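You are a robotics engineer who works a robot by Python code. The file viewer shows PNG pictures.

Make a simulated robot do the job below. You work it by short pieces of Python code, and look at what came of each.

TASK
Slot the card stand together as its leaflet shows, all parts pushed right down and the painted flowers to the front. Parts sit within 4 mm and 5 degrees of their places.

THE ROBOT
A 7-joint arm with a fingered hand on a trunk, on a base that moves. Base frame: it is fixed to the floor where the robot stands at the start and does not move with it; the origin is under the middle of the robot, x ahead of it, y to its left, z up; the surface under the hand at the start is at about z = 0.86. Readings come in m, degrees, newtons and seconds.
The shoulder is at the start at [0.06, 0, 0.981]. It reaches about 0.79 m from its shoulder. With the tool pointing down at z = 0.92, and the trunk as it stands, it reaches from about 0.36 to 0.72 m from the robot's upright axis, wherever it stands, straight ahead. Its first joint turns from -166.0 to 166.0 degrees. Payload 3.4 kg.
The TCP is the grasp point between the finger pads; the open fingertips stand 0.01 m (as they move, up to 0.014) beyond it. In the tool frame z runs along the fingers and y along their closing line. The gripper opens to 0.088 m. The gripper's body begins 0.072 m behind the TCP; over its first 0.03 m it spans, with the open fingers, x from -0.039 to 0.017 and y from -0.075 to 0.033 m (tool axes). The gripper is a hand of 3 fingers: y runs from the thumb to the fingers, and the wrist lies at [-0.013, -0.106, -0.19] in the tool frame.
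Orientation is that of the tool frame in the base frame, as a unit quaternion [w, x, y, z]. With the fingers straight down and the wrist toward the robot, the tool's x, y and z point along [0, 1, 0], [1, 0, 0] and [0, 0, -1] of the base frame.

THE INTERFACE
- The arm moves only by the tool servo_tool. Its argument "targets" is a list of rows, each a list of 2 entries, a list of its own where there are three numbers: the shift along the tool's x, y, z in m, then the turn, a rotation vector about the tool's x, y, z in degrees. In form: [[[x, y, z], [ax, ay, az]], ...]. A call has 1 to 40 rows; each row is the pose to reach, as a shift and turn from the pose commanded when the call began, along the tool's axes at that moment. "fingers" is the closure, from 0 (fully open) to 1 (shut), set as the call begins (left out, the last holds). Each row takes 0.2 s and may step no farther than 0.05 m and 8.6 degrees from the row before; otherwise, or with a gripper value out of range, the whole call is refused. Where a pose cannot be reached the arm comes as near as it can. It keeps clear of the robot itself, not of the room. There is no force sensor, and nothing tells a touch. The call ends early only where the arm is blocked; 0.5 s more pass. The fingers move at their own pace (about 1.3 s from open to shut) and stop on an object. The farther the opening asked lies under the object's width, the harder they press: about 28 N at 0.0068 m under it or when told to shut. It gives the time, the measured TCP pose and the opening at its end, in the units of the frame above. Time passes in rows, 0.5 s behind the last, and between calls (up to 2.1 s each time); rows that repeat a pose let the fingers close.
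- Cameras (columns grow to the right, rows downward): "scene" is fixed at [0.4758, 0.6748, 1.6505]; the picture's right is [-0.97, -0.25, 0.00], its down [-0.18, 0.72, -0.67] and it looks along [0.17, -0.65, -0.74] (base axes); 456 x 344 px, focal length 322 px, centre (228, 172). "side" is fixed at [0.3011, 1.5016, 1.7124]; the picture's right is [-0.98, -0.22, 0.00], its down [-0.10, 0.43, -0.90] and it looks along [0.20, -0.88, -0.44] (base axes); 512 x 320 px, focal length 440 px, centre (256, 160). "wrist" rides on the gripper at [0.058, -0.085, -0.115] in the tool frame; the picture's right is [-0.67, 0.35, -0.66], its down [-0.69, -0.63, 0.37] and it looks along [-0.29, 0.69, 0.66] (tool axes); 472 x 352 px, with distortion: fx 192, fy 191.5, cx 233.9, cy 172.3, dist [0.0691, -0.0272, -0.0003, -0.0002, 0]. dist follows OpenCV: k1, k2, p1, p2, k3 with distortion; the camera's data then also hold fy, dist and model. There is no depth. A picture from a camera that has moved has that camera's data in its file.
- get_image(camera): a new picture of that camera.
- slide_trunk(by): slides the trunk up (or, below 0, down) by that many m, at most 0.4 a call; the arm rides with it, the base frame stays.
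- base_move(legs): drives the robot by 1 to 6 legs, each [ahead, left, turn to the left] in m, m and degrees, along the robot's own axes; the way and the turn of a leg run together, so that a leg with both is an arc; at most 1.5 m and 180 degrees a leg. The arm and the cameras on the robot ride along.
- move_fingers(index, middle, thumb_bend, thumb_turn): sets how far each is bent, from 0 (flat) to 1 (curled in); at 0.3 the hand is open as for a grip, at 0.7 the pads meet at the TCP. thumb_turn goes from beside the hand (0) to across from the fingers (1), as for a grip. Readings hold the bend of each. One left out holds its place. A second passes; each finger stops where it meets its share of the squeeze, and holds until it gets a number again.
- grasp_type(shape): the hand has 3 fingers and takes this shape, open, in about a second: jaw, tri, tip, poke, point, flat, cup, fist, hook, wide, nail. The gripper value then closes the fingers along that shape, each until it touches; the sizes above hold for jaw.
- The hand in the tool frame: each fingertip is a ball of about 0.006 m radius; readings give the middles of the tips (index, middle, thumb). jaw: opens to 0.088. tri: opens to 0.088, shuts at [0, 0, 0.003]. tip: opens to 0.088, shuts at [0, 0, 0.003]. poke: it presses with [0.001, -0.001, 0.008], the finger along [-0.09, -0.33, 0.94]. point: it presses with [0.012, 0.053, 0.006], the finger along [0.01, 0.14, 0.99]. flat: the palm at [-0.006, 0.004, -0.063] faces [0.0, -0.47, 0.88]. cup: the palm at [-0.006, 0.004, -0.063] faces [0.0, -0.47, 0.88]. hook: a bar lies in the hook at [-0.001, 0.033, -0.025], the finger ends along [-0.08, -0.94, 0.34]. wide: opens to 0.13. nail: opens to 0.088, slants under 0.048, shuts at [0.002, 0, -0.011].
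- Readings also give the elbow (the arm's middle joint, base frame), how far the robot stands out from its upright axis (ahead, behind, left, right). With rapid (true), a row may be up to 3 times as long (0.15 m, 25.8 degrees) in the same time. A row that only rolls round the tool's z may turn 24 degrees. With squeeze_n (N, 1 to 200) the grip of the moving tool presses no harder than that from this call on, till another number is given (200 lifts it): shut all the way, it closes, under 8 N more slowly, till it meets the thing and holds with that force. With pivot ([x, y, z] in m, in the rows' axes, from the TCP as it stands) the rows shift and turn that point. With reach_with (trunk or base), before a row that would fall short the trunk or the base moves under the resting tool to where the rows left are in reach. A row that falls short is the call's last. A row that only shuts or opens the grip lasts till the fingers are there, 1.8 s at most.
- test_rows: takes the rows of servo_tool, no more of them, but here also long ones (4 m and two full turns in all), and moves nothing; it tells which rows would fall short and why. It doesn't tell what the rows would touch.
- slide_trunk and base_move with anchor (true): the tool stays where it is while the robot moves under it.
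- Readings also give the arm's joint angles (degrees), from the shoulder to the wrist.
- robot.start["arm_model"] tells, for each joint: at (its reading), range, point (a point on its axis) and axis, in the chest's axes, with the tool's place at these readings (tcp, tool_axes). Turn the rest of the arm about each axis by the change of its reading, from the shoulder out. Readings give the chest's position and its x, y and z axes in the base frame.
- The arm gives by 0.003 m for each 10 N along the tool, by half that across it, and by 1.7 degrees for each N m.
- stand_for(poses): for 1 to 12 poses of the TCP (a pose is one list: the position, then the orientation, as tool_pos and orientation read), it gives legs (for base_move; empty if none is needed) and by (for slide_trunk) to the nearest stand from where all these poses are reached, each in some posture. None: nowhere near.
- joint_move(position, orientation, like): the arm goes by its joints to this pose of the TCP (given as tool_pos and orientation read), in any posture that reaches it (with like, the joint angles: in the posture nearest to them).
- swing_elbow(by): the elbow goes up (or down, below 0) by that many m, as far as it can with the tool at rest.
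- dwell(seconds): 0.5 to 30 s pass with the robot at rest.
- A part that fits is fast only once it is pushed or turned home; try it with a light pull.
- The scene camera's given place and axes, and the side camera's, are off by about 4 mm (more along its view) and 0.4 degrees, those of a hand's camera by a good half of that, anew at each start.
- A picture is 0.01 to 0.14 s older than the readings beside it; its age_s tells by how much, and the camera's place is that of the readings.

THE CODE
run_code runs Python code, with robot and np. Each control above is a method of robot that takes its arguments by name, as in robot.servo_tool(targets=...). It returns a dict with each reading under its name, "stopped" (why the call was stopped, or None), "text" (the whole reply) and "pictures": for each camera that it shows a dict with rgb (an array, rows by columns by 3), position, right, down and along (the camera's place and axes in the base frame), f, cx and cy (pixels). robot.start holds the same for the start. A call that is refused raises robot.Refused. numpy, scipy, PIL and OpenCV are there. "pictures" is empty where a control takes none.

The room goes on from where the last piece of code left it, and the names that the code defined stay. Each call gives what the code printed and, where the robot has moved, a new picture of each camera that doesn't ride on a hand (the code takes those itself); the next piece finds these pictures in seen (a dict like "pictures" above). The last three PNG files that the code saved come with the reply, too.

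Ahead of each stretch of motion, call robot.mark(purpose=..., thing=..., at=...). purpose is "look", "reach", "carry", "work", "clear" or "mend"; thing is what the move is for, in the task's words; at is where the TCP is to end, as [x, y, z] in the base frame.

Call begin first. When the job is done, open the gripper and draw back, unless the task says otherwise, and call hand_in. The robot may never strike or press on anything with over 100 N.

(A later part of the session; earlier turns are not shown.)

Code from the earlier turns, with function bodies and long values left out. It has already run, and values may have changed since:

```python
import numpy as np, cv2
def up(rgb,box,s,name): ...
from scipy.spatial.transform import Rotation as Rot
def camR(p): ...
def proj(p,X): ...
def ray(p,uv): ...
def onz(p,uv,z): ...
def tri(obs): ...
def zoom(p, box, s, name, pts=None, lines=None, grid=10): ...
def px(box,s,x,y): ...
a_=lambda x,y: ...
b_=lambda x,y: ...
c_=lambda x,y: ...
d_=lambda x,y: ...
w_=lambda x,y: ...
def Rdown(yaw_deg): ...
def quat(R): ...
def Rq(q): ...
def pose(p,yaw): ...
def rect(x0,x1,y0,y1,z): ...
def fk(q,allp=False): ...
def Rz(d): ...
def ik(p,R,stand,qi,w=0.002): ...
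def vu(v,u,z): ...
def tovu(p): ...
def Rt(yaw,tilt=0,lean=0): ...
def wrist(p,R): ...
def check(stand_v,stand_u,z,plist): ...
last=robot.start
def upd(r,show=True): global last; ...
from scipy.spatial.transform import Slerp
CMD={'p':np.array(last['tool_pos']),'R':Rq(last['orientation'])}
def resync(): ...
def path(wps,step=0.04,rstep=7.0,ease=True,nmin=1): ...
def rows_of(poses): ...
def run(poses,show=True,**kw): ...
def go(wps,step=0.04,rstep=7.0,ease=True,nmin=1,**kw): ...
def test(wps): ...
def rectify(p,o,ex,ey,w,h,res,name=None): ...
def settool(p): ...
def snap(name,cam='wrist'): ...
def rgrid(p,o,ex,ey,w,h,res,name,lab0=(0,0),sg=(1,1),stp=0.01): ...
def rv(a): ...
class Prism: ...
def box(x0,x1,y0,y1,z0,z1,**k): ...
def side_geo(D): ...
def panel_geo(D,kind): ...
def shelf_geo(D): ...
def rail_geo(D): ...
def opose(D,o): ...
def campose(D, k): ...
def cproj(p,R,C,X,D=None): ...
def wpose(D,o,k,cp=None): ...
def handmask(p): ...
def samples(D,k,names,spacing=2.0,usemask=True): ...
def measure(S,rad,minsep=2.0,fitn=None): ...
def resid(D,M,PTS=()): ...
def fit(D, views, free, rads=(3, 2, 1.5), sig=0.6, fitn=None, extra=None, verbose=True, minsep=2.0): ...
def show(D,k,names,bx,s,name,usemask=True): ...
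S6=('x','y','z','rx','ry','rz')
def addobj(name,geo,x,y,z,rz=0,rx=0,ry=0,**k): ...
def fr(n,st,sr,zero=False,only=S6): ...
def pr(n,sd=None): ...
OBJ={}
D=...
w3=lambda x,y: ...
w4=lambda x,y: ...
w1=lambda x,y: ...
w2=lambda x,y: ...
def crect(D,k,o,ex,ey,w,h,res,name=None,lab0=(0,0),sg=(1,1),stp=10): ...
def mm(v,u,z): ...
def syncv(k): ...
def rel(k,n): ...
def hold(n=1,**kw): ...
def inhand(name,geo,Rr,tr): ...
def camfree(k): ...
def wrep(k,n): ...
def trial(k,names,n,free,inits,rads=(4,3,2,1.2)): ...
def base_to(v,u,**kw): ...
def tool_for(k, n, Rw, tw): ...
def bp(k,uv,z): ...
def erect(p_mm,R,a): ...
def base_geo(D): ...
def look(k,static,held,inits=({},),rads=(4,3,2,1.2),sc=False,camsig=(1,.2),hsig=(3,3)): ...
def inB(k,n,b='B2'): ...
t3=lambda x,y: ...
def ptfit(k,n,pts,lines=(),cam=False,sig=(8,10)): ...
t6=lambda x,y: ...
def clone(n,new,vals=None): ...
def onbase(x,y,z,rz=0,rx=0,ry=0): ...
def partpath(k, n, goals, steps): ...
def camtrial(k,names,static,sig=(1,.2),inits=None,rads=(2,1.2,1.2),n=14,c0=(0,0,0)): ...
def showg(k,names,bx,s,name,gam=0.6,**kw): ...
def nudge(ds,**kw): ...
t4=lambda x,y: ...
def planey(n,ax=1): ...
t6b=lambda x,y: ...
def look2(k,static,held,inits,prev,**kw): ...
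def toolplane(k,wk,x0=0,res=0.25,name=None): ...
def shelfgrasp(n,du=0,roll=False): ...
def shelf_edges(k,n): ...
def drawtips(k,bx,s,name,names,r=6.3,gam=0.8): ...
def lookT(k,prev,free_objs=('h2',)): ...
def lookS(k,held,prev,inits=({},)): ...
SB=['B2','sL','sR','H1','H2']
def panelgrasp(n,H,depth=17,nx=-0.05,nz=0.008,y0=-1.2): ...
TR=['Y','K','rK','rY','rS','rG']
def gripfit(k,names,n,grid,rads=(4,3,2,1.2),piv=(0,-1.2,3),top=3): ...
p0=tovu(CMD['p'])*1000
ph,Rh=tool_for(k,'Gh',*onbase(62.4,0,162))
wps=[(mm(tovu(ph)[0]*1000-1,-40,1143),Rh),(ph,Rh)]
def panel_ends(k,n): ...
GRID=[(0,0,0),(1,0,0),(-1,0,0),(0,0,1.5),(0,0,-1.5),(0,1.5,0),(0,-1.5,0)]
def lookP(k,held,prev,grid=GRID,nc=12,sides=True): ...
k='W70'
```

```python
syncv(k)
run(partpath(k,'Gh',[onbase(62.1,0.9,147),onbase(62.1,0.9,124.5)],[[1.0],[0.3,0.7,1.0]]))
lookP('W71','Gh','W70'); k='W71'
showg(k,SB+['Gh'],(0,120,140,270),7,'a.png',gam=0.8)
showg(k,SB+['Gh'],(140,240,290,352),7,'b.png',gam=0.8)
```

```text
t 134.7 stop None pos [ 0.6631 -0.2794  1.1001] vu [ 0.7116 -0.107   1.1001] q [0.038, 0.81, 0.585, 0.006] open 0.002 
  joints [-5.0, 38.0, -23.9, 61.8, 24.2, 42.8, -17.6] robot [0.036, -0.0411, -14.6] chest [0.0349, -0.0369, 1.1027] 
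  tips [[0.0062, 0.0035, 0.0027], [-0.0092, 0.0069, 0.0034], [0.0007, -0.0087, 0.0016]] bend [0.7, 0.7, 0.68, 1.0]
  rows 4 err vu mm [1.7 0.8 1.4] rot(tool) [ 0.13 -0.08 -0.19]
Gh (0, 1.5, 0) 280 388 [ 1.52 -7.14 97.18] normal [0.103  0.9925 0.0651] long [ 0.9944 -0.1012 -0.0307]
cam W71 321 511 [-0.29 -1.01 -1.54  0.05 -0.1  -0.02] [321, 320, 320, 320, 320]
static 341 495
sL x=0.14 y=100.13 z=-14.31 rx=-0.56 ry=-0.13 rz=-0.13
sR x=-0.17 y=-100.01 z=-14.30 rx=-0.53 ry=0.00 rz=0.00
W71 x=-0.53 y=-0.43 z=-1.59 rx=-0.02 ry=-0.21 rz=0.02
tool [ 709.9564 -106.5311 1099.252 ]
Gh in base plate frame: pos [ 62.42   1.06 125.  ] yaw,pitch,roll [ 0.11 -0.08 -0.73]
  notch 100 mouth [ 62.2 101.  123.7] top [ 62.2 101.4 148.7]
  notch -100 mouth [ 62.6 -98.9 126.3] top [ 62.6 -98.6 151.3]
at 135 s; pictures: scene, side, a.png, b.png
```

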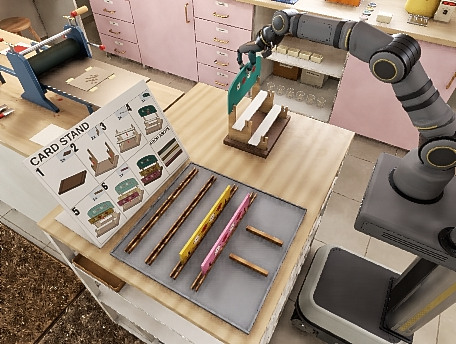

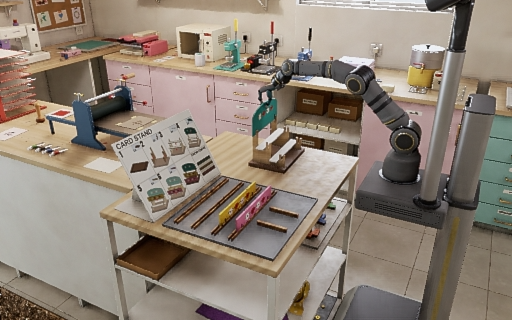

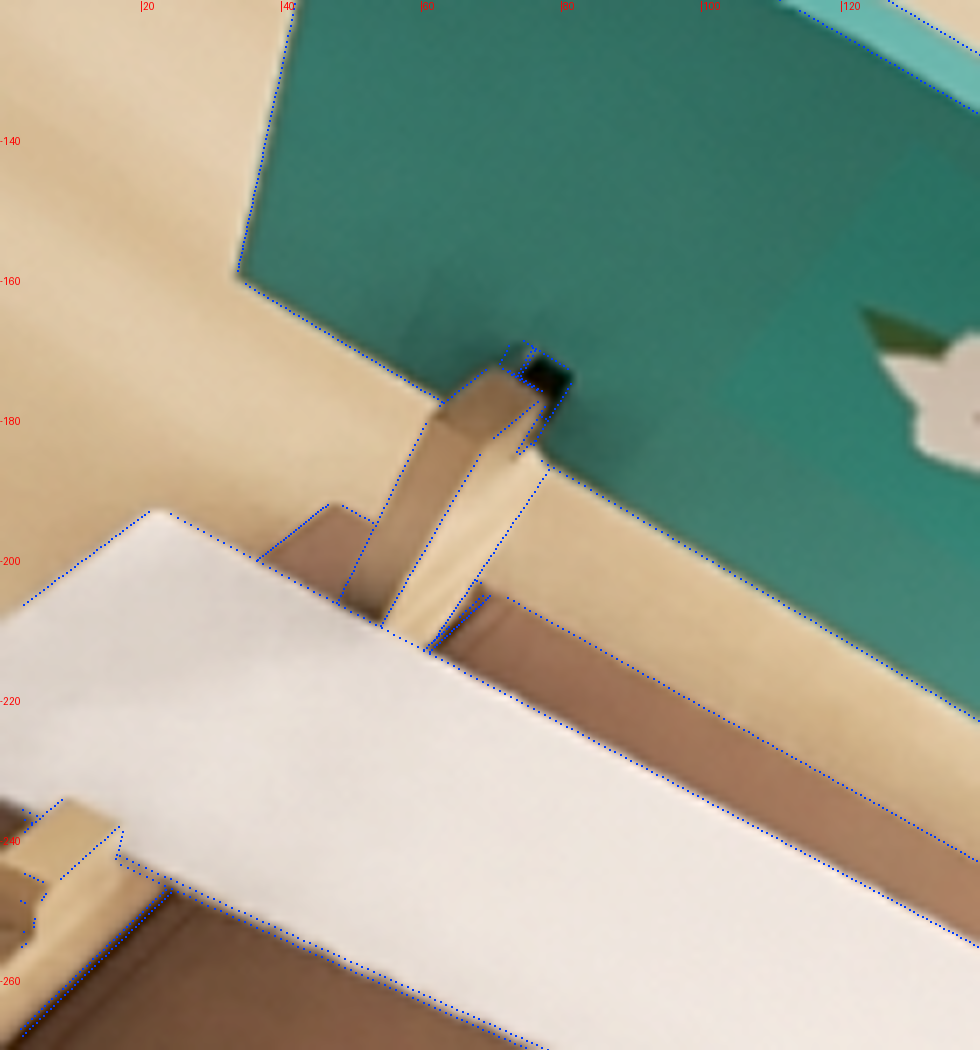

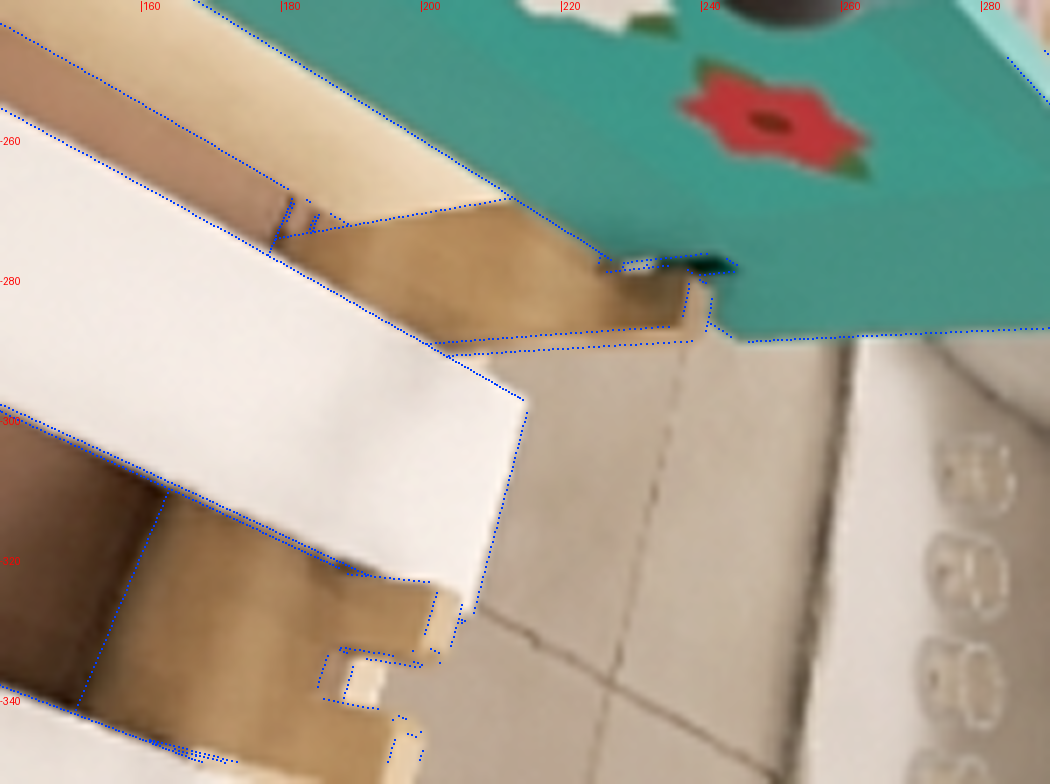

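```python
syncv(k)
run(partpath(k,'Gh',[onbase(62.1,0.9,118),onbase(62.1,0.6,95)],[[1.0],[0.3,0.62,0.86,1.0]]))
lookP('W72','Gh','W71'); k='W72'
showg(k,SB+['Gh'],(0,120,140,270),7,'a.png',gam=0.8)
showg(k,SB+['Gh'],(140,240,290,352),7,'b.png',gam=0.8)
```

```text
t 136.1 stop None pos [ 0.6623 -0.282   1.0688] vu [ 0.7114 -0.1097  1.0688] q [0.035, 0.809, 0.586, 0.012] open 0.0022 
  joints [-3.9, 39.1, -21.9, 65.5, 25.9, 37.8, -19.9] robot [0.036, -0.0411, -14.6] chest [0.0346, -0.0367, 1.1028] 
  tips [[0.0062, 0.0035, 0.0027], [-0.0092, 0.0069, 0.0034], [0.0007, -0.0087, 0.0016]] bend [0.7, 0.7, 0.68, 1.0]
  rows 5 err vu mm [ 1.6 -1.4 -0.5] rot(tool) [-0.17  0.16 -0.37]
Gh (0, 1.5, 0) 272 377 [  0.52 -10.17  96.47] normal [0.099  0.9903 0.0972] long [ 0.995  -0.0972 -0.024 ]
cam W72 307 510 [-0.54  1.78 -1.29 -0.35 -0.77  0.19] [307, 306, 306, 306, 306]
static 332 511
sL x=0.16 y=100.16 z=-14.31 rx=-0.42 ry=-0.13 rz=-0.13
sR x=-0.40 y=-99.96 z=-14.30 rx=-0.44 ry=0.00 rz=0.00
W72 x=-0.64 y=1.54 z=-1.30 rx=-0.38 ry=-0.75 rz=0.23
tool [ 711.1698 -106.1079 1067.9751]
Gh in base plate frame: pos [61.22  0.74 94.24] yaw,pitch,roll [-0.38  1.31 -1.12]
  notch 100 mouth [ 61.8 100.7  92.3] top [ 62.4 101.2 117.3]
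  notch -100 mouth [ 60.6 -99.2  96.2] top [ 61.2 -98.8 121.2]
at 136 s; pictures: scene, side, a.png, b.png
```

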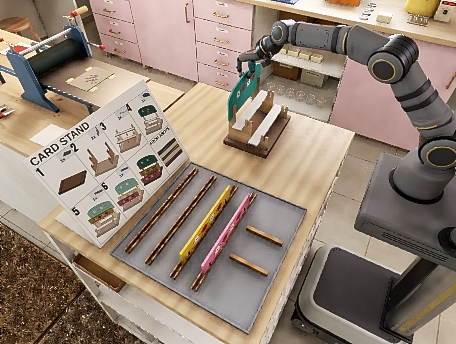

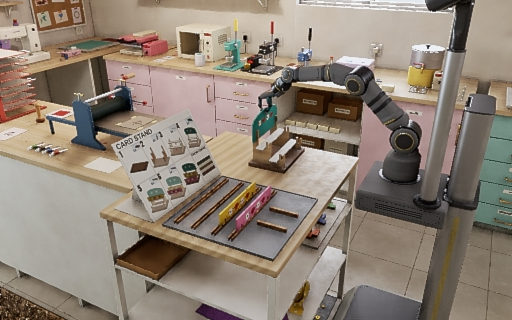

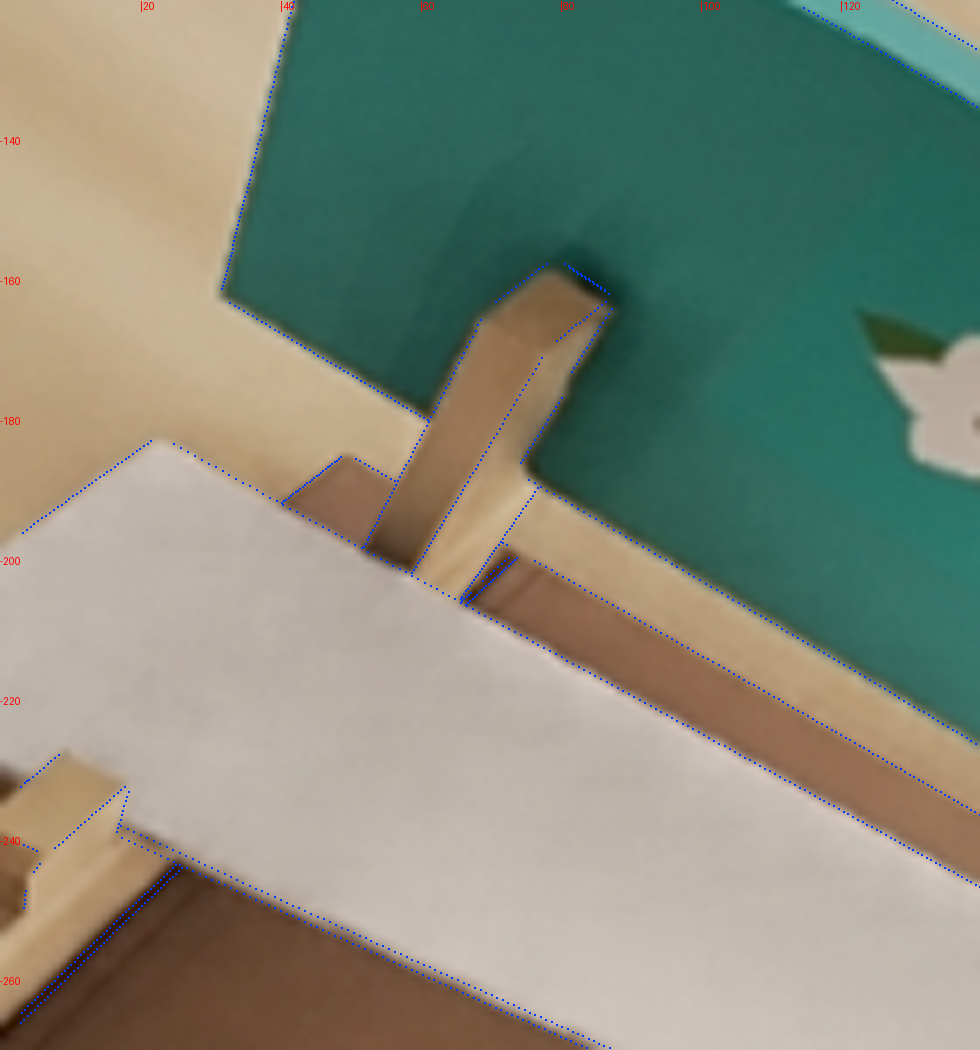

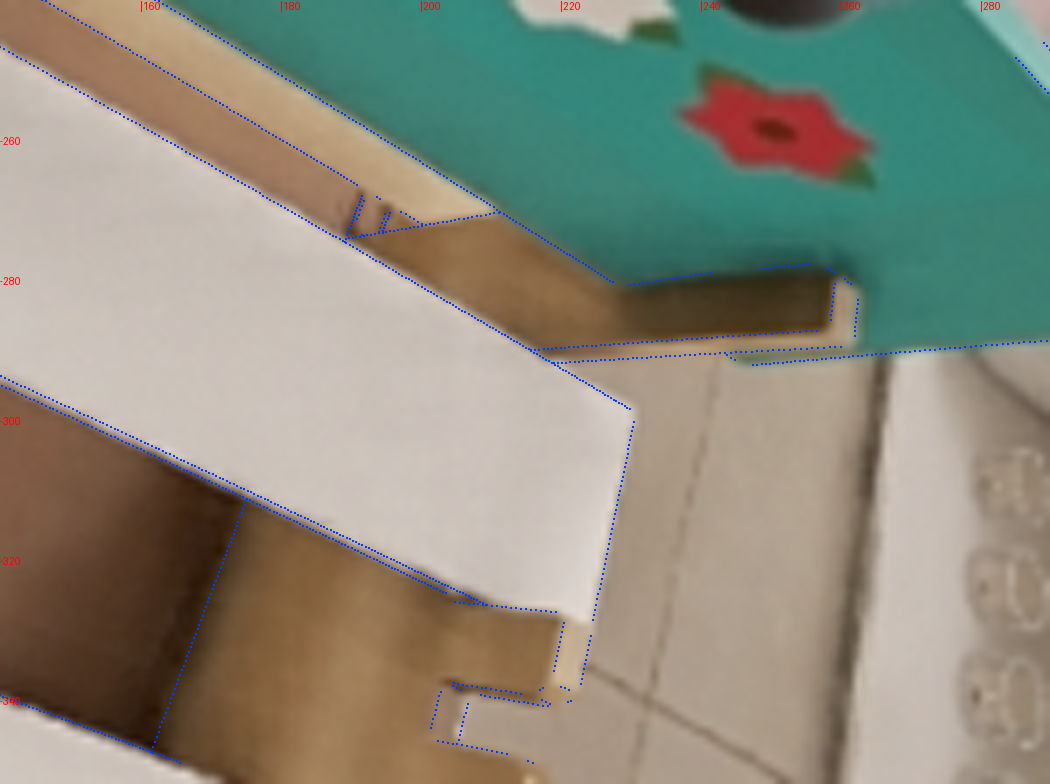

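```python
names=SB+['Gh']; Dsave=dict(D)
res=[]
for c in [(-0.6,1.5,-1.3,-.38,-.75,.23),(0,0,0,0,0,0),(-0.5,-0.5,-1,0,0,0),(-.5,0.5,-1,-.1,-.2,0),(0,1,0,0,0,0),(-1.5,1,0,0,0,0),(-1,2,0,0,0,0)]:
    D.update(Dsave); D.update({k+'.'+a:v for a,v in zip(S6,c)})
    free={**fr(k,1,.12,True),**fr('B2',1,.3,only=('x','y','rz')),**fr('sL',.4,.5,only=('x','y','rx','ry')),**fr('sR',.4,.5,only=('x','y','rx','ry')),**fr('H1',.7,.2,only=('x','y','rz')),**fr('H2',.7,.2,only=('x','y','rz'))}
    fit(D,{k:names},free,rads=(2.5,1.5,1.2),fitn=SB,verbose=False)
    r=np.concatenate(resid(D,fit.M)); sc=np.sum(np.exp(-(r/0.35)**2)); res.append((sc,dict(D))); print(c,round(sc),len(r),[round(D[k+'.'+a],2) for a in S6],[round(D['B2.'+a],2) for a in S6])
D.update(max(res,key=lambda z:z[0])[1])
for n in SB+[k]: pr(n)
inB(k,'Gh'); panel_ends(k,'Gh')
showg(k,names,(0,120,140,270),7,'a.png',gam=0.8)
showg(k,names,(140,240,290,352),7,'b.png',gam=0.8)
showg(k,names,(0,40,340,352),3.4,'c.png',gam=0.8)
```

```text
(-0.6, 1.5, -1.3, -0.38, -0.75, 0.23) 417 509 [0.01, -0.55, -0.23, -0.03, -0.07, 0.0] [647.18, -110.8, 876.81, 0.0, 0.0, 1.71]
(0, 0, 0, 0, 0, 0) 417 509 [0.01, -0.55, -0.23, -0.03, -0.07, 0.0] [647.18, -110.8, 876.81, 0.0, 0.0, 1.71]
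(-0.5, -0.5, -1, 0, 0, 0) 417 509 [0.01, -0.55, -0.23, -0.03, -0.07, 0.0] [647.18, -110.8, 876.81, 0.0, 0.0, 1.71]
(-0.5, 0.5, -1, -0.1, -0.2, 0) 417 509 [0.01, -0.55, -0.23, -0.03, -0.07, 0.0] [647.18, -110.8, 876.81, 0.0, 0.0, 1.71]
(0, 1, 0, 0, 0, 0) 417 508 [0.01, -0.55, -0.21, -0.03, -0.07, 0.0] [647.18, -110.8, 876.81, 0.0, 0.0, 1.71]
(-1.5, 1, 0, 0, 0, 0) 417 510 [0.01, -0.54, -0.23, -0.03, -0.07, 0.0] [647.18, -110.8, 876.81, 0.0, 0.0, 1.71]
(-1, 2, 0, 0, 0, 0) 357 448 [-0.03, 0.1, -0.1, -0.02, -0.02, 0.01] [647.22, -111.45, 876.81, 0.0, 0.0, 1.69]
B2 x=647.18 y=-110.80 z=876.81 rx=0.00 ry=0.00 rz=1.71
sL x=0.22 y=100.10 z=-14.31 rx=0.32 ry=-0.13 rz=-0.13
sR x=-0.20 y=-100.02 z=-14.30 rx=0.26 ry=0.03 rz=0.00
H1 x=-31.04 y=-0.03 z=31.34 rx=0.10 ry=-0.36 rz=-0.21
H2 x=31.48 y=0.09 z=76.03 rx=0.00 ry=0.00 rz=0.11
W72 x=0.01 y=-0.55 z=-0.23 rx=-0.03 ry=-0.07 rz=0.00
Gh in base plate frame: pos [61.31 -0.83 95.31] yaw,pitch,roll [-0.18  1.61 -0.42]
  notch 100 mouth [61.6 99.2 94.6] top [ 62.3  99.3 119.6]
  notch -100 mouth [  61.  -100.8   96. ] top [  61.7 -100.6  121. ]
at 136 s; pictures: a.png, b.png, c.png
```

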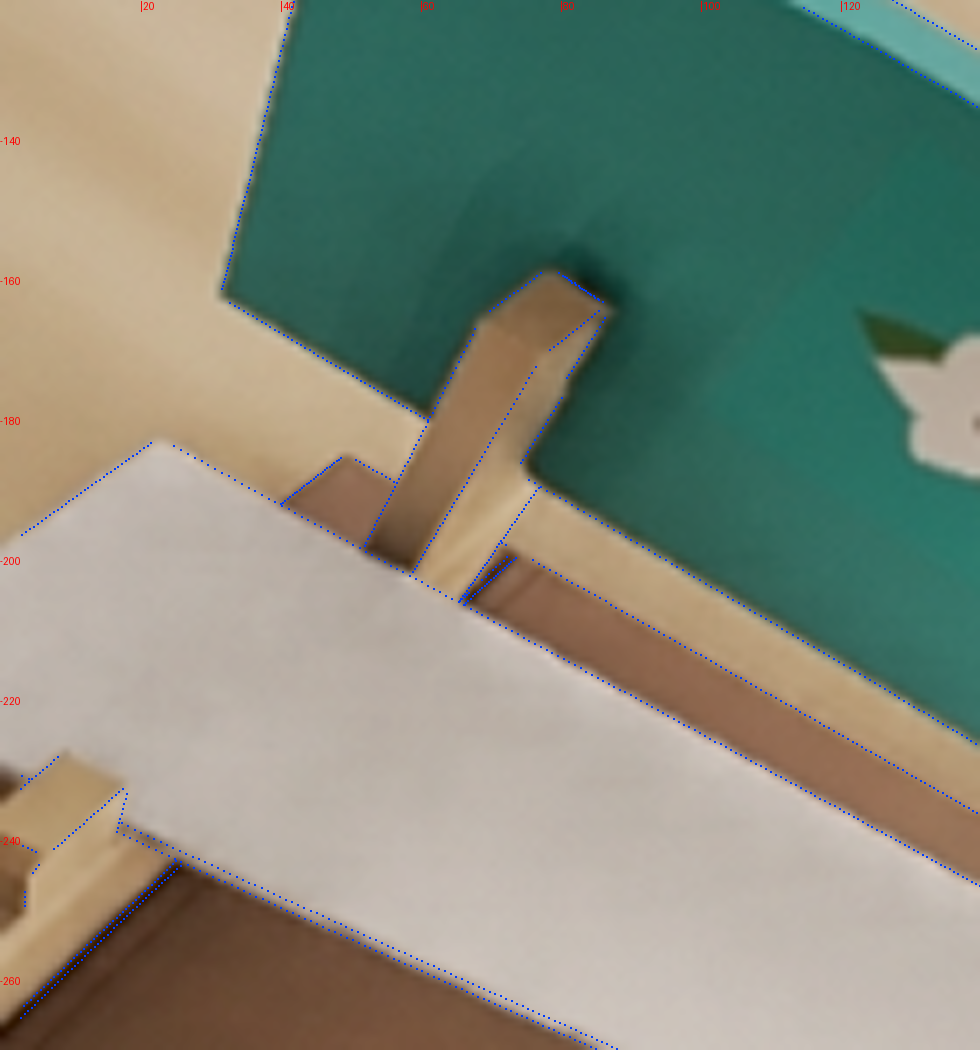

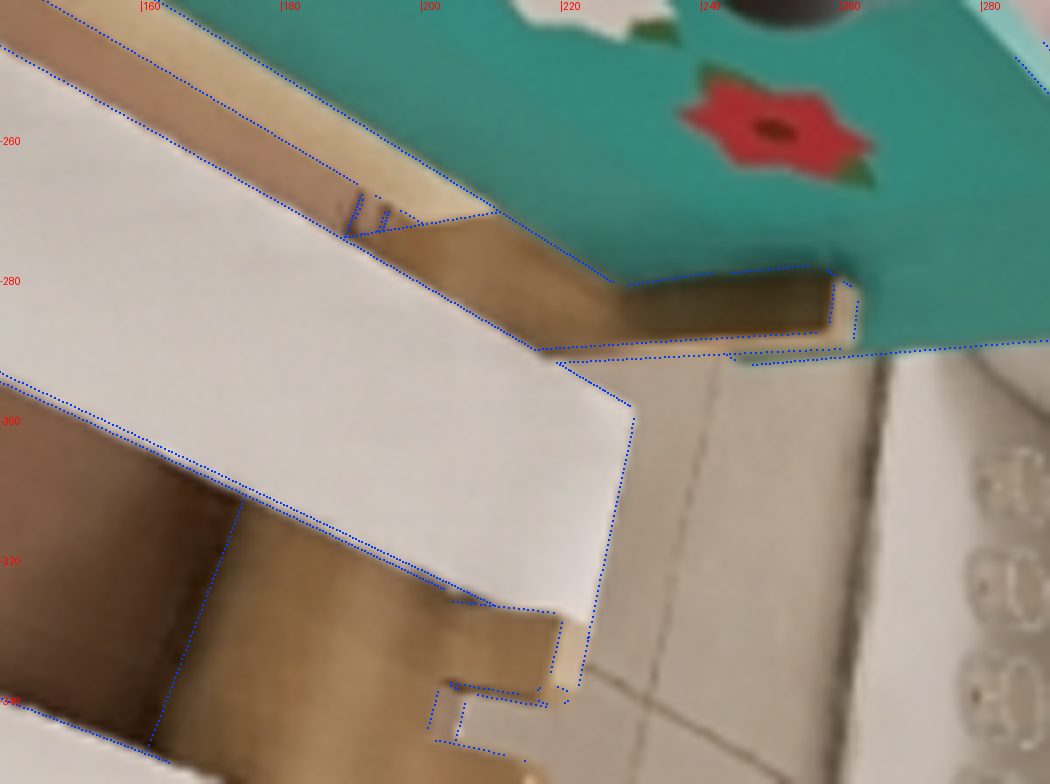

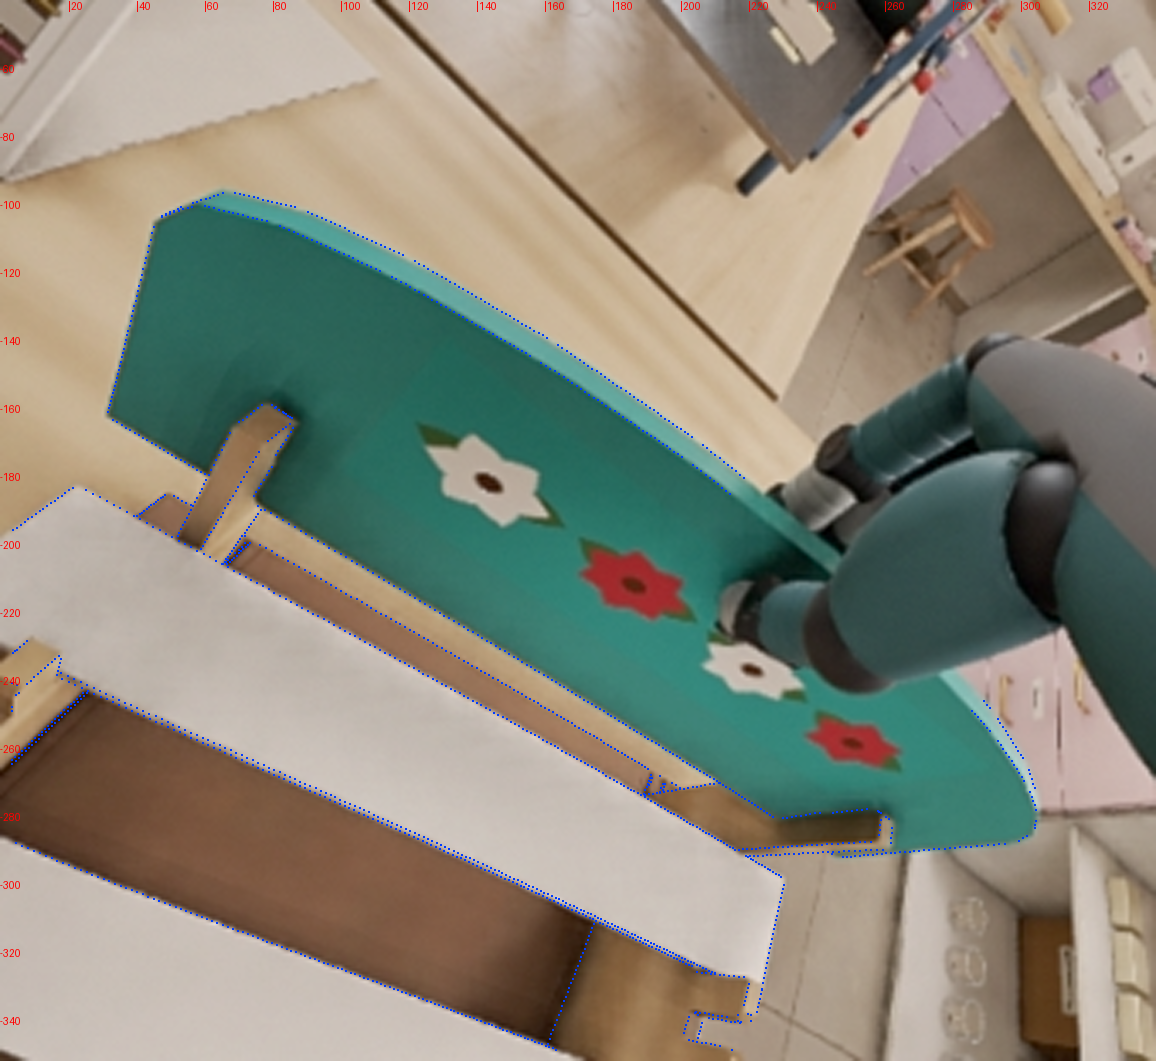

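```python
robot.mark(purpose='work',thing='green panel',at=[float(a) for a in CMD['p']+mm(-2,0.5,-4)])
nudge([(-1.5,0.5,-2),(-2,0.7,-4.5)])
def lookF(k,held,prev,grid=GRID):
    snap(k); names=SB+[held]
    for a in S6: D[k+'.'+a]=0.
    gripfit(k,names,held,grid,top=1)
    Dsave=dict(D); res=[]; rng=np.random.default_rng(1)
    for c in [np.zeros(3),np.array([D[prev+'.'+a] for a in 'xyz'])]+[rng.normal(0,1.1,3) for i in range(8)]:
        D.update(Dsave); D.update({k+'.'+a:v for a,v in zip(S6,list(c)+[0,0,0])})
        free={**fr(k,1.2,.12,True),**fr('B2',.3,.15,only=('x','y','rz')),**fr('sL',.3,.5,only=('x','y','rx')),**fr('sR',.3,.5,only=('x','y','rx')),**fr('H1',.4,.1,only=('x','y','rz')),**fr('H2',.4,.1,only=('x','y','rz'))}
        fit(D,{k:names},free,rads=(2.5,1.5,1.2),fitn=SB,verbose=False)
        r=np.concatenate(resid(D,fit.M)); sc=np.sum(np.exp(-(r/0.35)**2)); res.append((sc,len(r),dict(D)))
    res.sort(key=lambda z:-z[0]); D.update(res[0][2]); print('static',[(round(z[0]),z[1]) for z in res[:4]])
    for n in ['B2','sL','sR',k]: pr(n)
    print('tool',campose(D,k)[3]); inB(k,held); panel_ends(k,held)
lookF('W73','Gh','W72'); k='W73'
```

```text
t 136.8 stop None pos [ 0.6621 -0.2819  1.0688] vu [ 0.7112 -0.1096  1.0688] q [0.037, 0.81, 0.585, 0.013] open 0.0024 
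  joints [-4.0, 38.6, -21.8, 66.5, 25.9, 37.1, -20.1] robot [0.036, -0.0411, -14.6] chest [0.035, -0.0361, 1.1008] 
  tips [[0.0062, 0.0035, 0.0027], [-0.0092, 0.0069, 0.0034], [0.0007, -0.0087, 0.0016]] bend [0.7, 0.7, 0.68, 1.0]
  rows 2 err vu mm [ 3.4 -2.   4. ] rot(tool) [-0.42  0.11 -0.21]
Gh (0, 1.5, 0) 264 368 [ 0.72 -8.31 95.96] normal [0.0991 0.9921 0.0775] long [ 0.9949 -0.0974 -0.0247]
static [(430, 517), (430, 517), (430, 517), (430, 517)]
B2 x=647.20 y=-110.83 z=876.81 rx=0.00 ry=0.00 rz=1.64
sL x=0.24 y=100.04 z=-14.31 rx=0.32 ry=-0.13 rz=-0.13
sR x=-0.19 y=-99.99 z=-14.30 rx=0.34 ry=0.03 rz=0.00
W73 x=-0.37 y=0.42 z=-0.53 rx=0.03 ry=0.04 rz=-0.04
tool [ 710.3512 -108.5906 1068.4852]
Gh in base plate frame: pos [61.88 -0.95 95.37] yaw,pitch,roll [-0.11  0.34 -0.32]
  notch 100 mouth [62.1 99.1 94.8] top [ 62.2  99.2 119.8]
  notch -100 mouth [  61.7 -100.9   95.9] top [  61.8 -100.8  120.9]
at 137 s; pictures: scene, side
```

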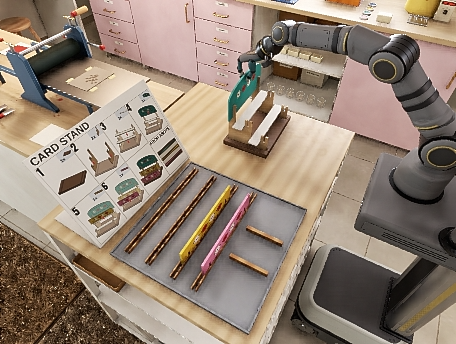

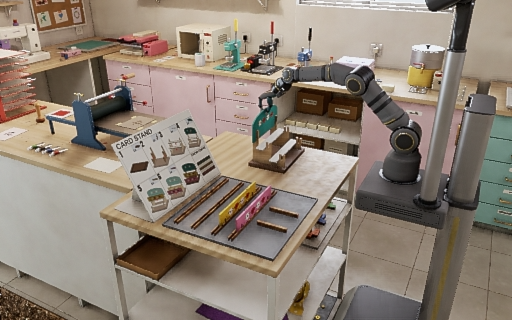

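```python
t,e=inB('W73','Gh'); addobj('G2','g',t[0],t[1],t[2],rz=e[0],parent='B2'); SB=['B2','sL','sR','H1','H2','G2']
robot.mark(purpose='clear',thing='green panel',at=[float(a) for a in mm(708,-108,1110)])
run([(CMD['p']+mm(0,0,3),CMD['R'])],fingers=0.6)
if last['opening']<0.02: hold(1,fingers=0.6)
```

```text
Gh in base plate frame: pos [61.88 -0.95 95.37] yaw,pitch,roll [-0.11  0.34 -0.32]
t 137.6 stop None pos [ 0.6611 -0.2811  1.0669] vu [ 0.71   -0.1091  1.0669] q [0.035, 0.81, 0.585, 0.013] open 0.0057 
  joints [-3.9, 38.5, -21.8, 66.7, 25.9, 37.2, -20.2] robot [0.036, -0.0411, -14.6] chest [0.0354, -0.0358, 1.101] 
  tips [[0.0054, 0.0063, 0.0046], [-0.0087, 0.0087, 0.0034], [0.0001, -0.0124, 0.0028]] bend [0.69, 0.67, 0.66, 1.0]
  rows 1 err vu mm [ 2.2 -1.5 -0.9] rot(tool) [-0.23  0.25 -0.21]
t 138.3 stop None pos [ 0.6611 -0.2811  1.067 ] vu [ 0.71   -0.1091  1.067 ] q [0.035, 0.81, 0.585, 0.013] open 0.0329 
  joints [-3.9, 38.5, -21.8, 66.7, 25.9, 37.2, -20.2] robot [0.036, -0.0411, -14.6] chest [0.0354, -0.0358, 1.1011] 
  tips [[0.0043, 0.0237, 0.0044], [-0.0089, 0.0229, 0.0024], [-0.0004, -0.025, 0.0031]] bend [0.54, 0.55, 0.56, 1.0]
  rows 1 err vu mm [ 2.2 -1.5 -0.8] rot(tool) [-0.23  0.25 -0.21]
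at 138 s; pictures: scene, side
```

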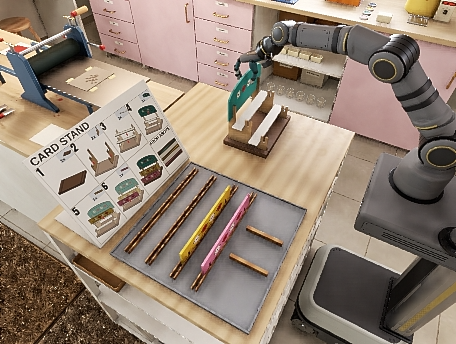

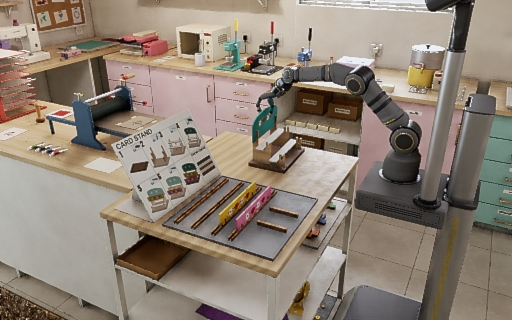

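```python
tY,RY=panelgrasp('Y',55.6,depth=17,nx=0.02,nz=0.03); print(tY)
robot.mark(purpose='reach',thing='yellow panel',at=[float(a) for a in mm(*tY)])
p0=tovu(CMD['p'])*1000
sl=Slerp([0,1],Rot.from_matrix([CMD['R'],RY]))
wps=[(mm(p0[0]+1,p0[1],1104),CMD['R']),(mm(672,-70,1116),sl(.2).as_matrix()),(mm(612,110,1065),sl(.6).as_matrix()),(mm(590,320,975),RY),(mm(tY[0],tY[1],938),RY)]
test(wps+[(mm(*tY),RY)])
go(wps,step=0.042)
k='W74'; snap(k)
camtrial(k,TR,TR,(2.5,.4),n=16); cp=campose(D,k); print(cp[3])
fit(D,{k:TR},{**fr('Y',1,1,only=('x','y','ry','rz')),**fr(k,.3,.05)},rads=(1.5,1.2),verbose=True); pr('Y')
showg(k,TR,(0,0,472,352),2.6,'a.png',gam=0.8)
```

```text
[588.2863 357.0567 902.6133]
every row is in reach
fingertips at the last pose, as now bent (base frame): [[0.682, 0.198, 0.899], [0.678, 0.185, 0.9], [0.636, 0.206, 0.898]]
t 142.1 stop None pos [0.6579 0.2013 0.9359] vu [0.5878 0.3576 0.9359] q [0.012, 0.795, 0.606, 0.009] open 0.0331 
  joints [-63.8, 59.2, -35.5, 61.1, 1.2, 38.5, 51.0] robot [0.036, -0.0411, -14.6] chest [0.0352, -0.036, 1.1009] 
  tips [[0.0043, 0.0237, 0.0044], [-0.0089, 0.0229, 0.0024], [-0.0004, -0.025, 0.0031]] bend [0.54, 0.55, 0.56, 1.0]
  rows 15 err vu mm [-0.5  0.5 -2.1] rot(tool) [-0.1   0.02 -0.06]
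cam W74 1172 1466 [ 0.76 -1.15 -1.32 -0.06 -0.1  -0.04] [1172, 1172, 1172, 1172, 1172]
[588.3884 355.8968 936.2778]
n 1463 med|r| 0.076
Y x=587.23 y=356.08 z=863.98 rx=-0.06 ry=0.06 rz=-0.00
at 142 s; pictures: scene, side, a.png
```

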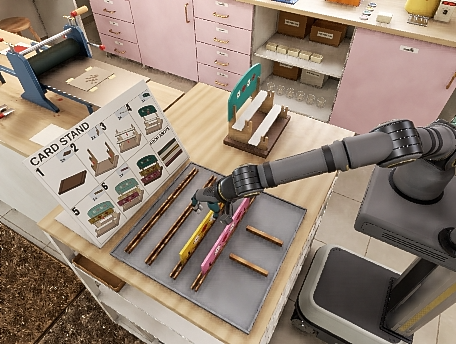

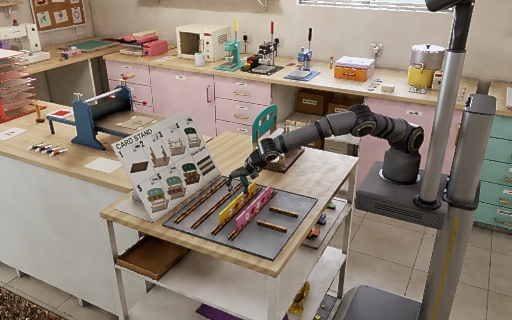

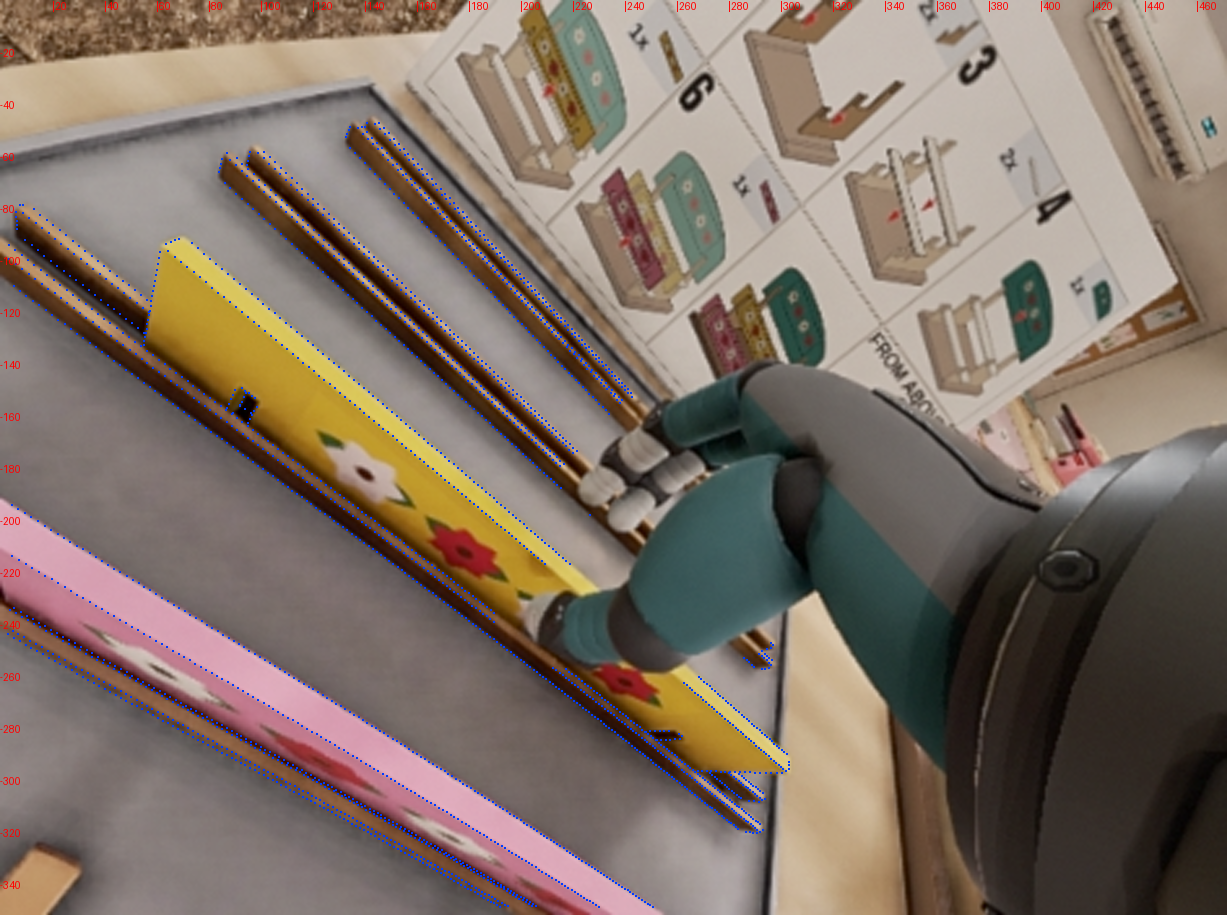

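```python
syncv(k)
tY,RY=panelgrasp('Y',55.6,depth=15.5,nx=0.02,nz=0.03)
go([(mm(*tY),RY)],step=0.02,fingers=0.77)
hold(1,fingers=1.0)
k='W75'; snap(k)
camtrial(k,TR,[n for n in TR if n!='Y'],(2,.3),c0=[D['W74.'+a] for a in 'xyz'],n=8); cp=campose(D,k); print(cp[3])
trial(k,TR,'Y',fr('Y',2,2),[{},{'ry':1.5},{'ry':-1.5}],(3,2,1.2))
print(np.round(rel(k,'Y')[1],2),np.round(rel(k,'Y')[0],3))
showg(k,TR,(0,0,472,352),2.6,'a.png',gam=0.8)
```

```text
t 143.4 stop None pos [0.6586 0.2015 0.9063] vu [0.5884 0.3579 0.9063] q [0.014, 0.795, 0.606, 0.008] open 0.0215 
  joints [-63.8, 62.9, -35.5, 60.9, 1.2, 35.8, 52.9] robot [0.036, -0.0411, -14.6] chest [0.0352, -0.0361, 1.1009] 
  tips [[0.005, 0.0155, 0.0026], [-0.0084, 0.0154, 0.0028], [0.0004, -0.0159, 0.0024]] bend [0.61, 0.61, 0.6, 1.0]
  rows 3 err vu mm [-0.1  0.8  2.2] rot(tool) [-0.17 -0.21 -0.08]
t 145.0 stop None pos [0.6589 0.2014 0.906 ] vu [0.5887 0.3579 0.906 ] q [0.015, 0.795, 0.607, 0.007] open 0.0013 
  joints [-63.9, 63.1, -35.6, 60.7, 1.1, 36.0, 53.0] robot [0.036, -0.0411, -14.6] chest [0.0352, -0.036, 1.1009] 
  tips [[0.0059, 0.0039, 0.0045], [-0.0087, 0.0049, 0.0036], [0.0006, -0.0088, 0.0023]] bend [0.7, 0.7, 0.67, 1.0]
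  rows 1 err vu mm [0.3 0.8 1.9] rot(tool) [-0.19 -0.37 -0.18]
cam W75 1085 1418 [ 0.43 -0.64 -0.12  0.05 -0.09 -0.14] [1085, 1085, 1085, 1084, 1084]
[588.7234 356.2353 905.3982]
{} 282.1 331 [587.07, 355.91, 864.79, -0.01, -0.0, -0.28]
{'ry': 1.5} 281.9 331 [587.06, 355.91, 864.77, -0.01, 0.02, -0.28]
{'ry': -1.5} 282.2 331 [587.08, 355.9, 864.8, -0.01, -0.03, -0.28]
[-0.05 -2.83 40.54] [[ 0.014  1.    -0.008]
 [ 0.999 -0.013  0.029]
 [ 0.029 -0.008 -1.   ]]
at 145 s; pictures: scene, side, a.png
```

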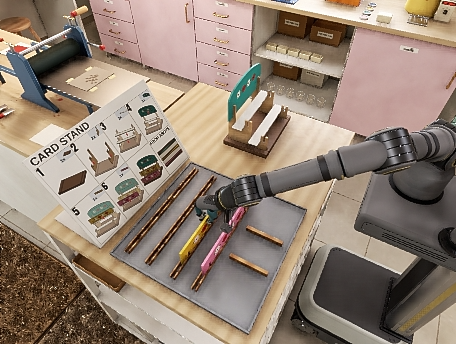

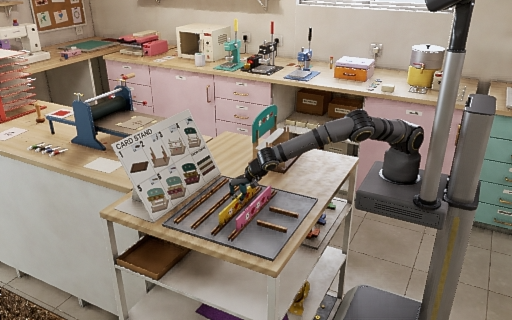

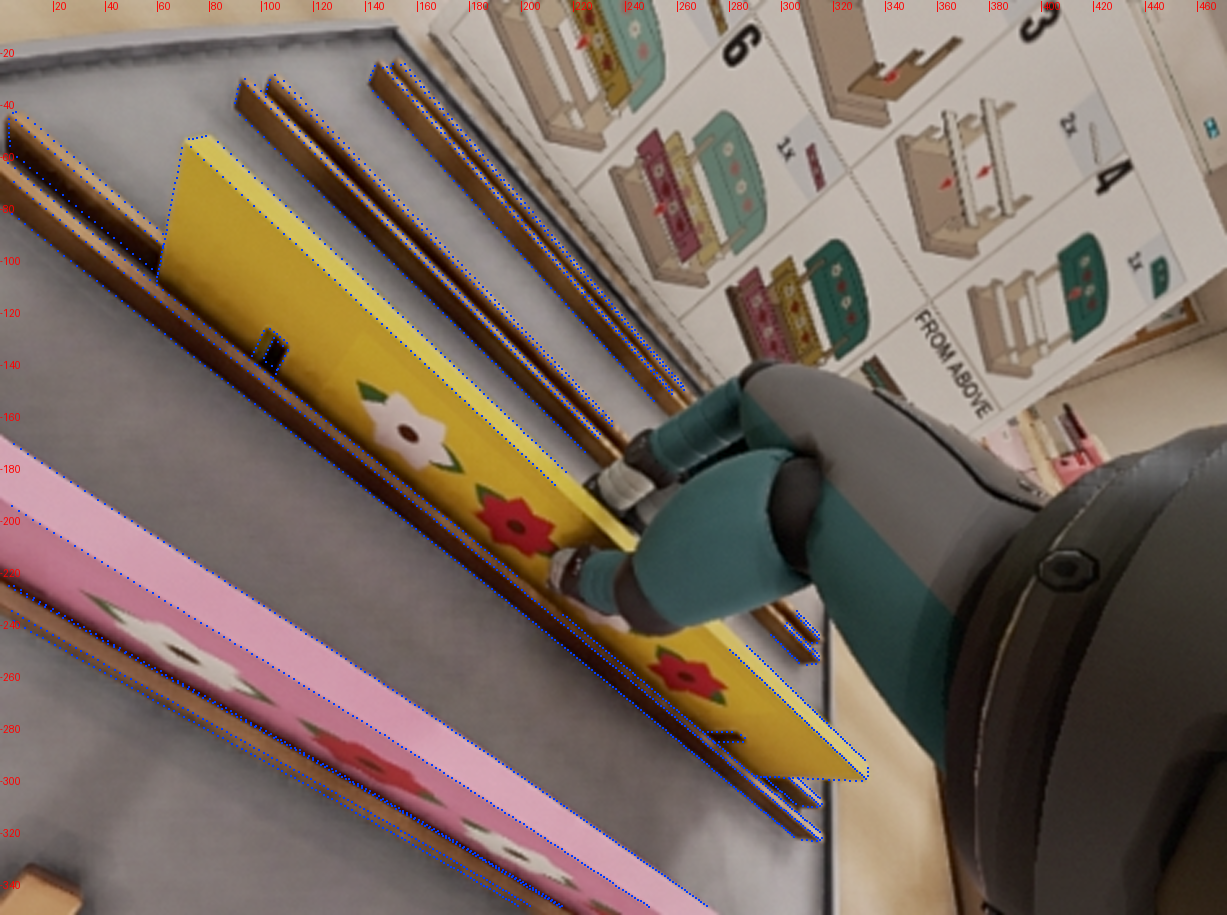

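```python
inhand('Yh','p',*rel('W75','Y'))
syncv('W75'); p0=tovu(CMD['p'])*1000
pf,Rf=tool_for('W75','Yh',*onbase(0,0,50.7))
robot.mark(purpose='carry',thing='yellow panel',at=[float(a) for a in pf])
ph,Rh=tool_for('W75','Yh',*onbase(-1,0,118)); print(tovu(ph))
sl=Slerp([0,1],Rot.from_matrix([CMD['R'],Rh]))
wps=[(mm(p0[0],p0[1],p0[2]+25),CMD['R']),(mm(595,335,985),sl(.2).as_matrix()),(mm(610,240,1035),sl(.6).as_matrix()),(mm(625,100,1044),Rh),(mm(640,-50,1042),Rh),(ph,Rh)]
test(wps+[(pf,Rf)])
go(wps,step=0.036)
k='W76'; snap(k)
for a in S6: D[k+'.'+a]=0.
gripfit(k,['Yh'],'Yh',[(a,b,c) for a in (-2,0) for b in (-1.5,1.5) for c in (-6,-4,-2,0,2,4)],top=3)
camtrial(k,SB+['Yh'],SB,(2.5,.4),n=20); inB(k,'Yh')
showg(k,SB+['Yh'],(0,0,400,352),3,'a.png',gam=0.8)
```

```text
[ 0.6479 -0.1105  1.0354]
every row is in reach
fingertips at the last pose, as now bent (base frame): [[0.607, -0.262, 0.961], [0.605, -0.277, 0.963], [0.593, -0.264, 0.963]]
t 149.6 stop None pos [ 0.6015 -0.266   1.0354] vu [ 0.6486 -0.1092  1.0354] q [0.015, 0.785, 0.619, 0.01] open 0.0014 
  joints [1.7, 27.1, -13.8, 88.2, 29.4, 29.8, -34.0] robot [0.036, -0.0411, -14.6] chest [0.0359, -0.0357, 1.1016] 
  tips [[0.0062, 0.0039, 0.0032], [-0.0095, 0.0046, 0.003], [0.0013, -0.0091, 0.0022]] bend [0.7, 0.71, 0.67, 1.0]
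  rows 17 err vu mm [ 0.7  1.3 -0. ] rot(tool) [-0.39  0.27  0.05]
Yh (-2, 1.5, 2) 419 504 [ 1.71 -3.66 40.63] normal [-0.0351  0.9986  0.0402] long [ 0.9984  0.0368 -0.0429]
Yh (0, 1.5, 2) 419 504 [ 1.71 -3.66 40.63] normal [-0.0351  0.9986  0.0403] long [ 0.9984  0.0368 -0.0429]
Yh (-2, 1.5, 4) 419 504 [ 1.72 -3.66 40.63] normal [-0.0351  0.9986  0.0402] long [ 0.9984  0.0369 -0.0429]
cam W76 570 949 [ 1.21 -0.25  0.17  0.21  0.22 -0.02] [569, 569, 569, 569, 569]
Yh in base plate frame: pos [ -0.56   2.1  116.76] yaw,pitch,roll [-2.88  0.57  2.58]
at 150 s; pictures: scene, side, a.png
```

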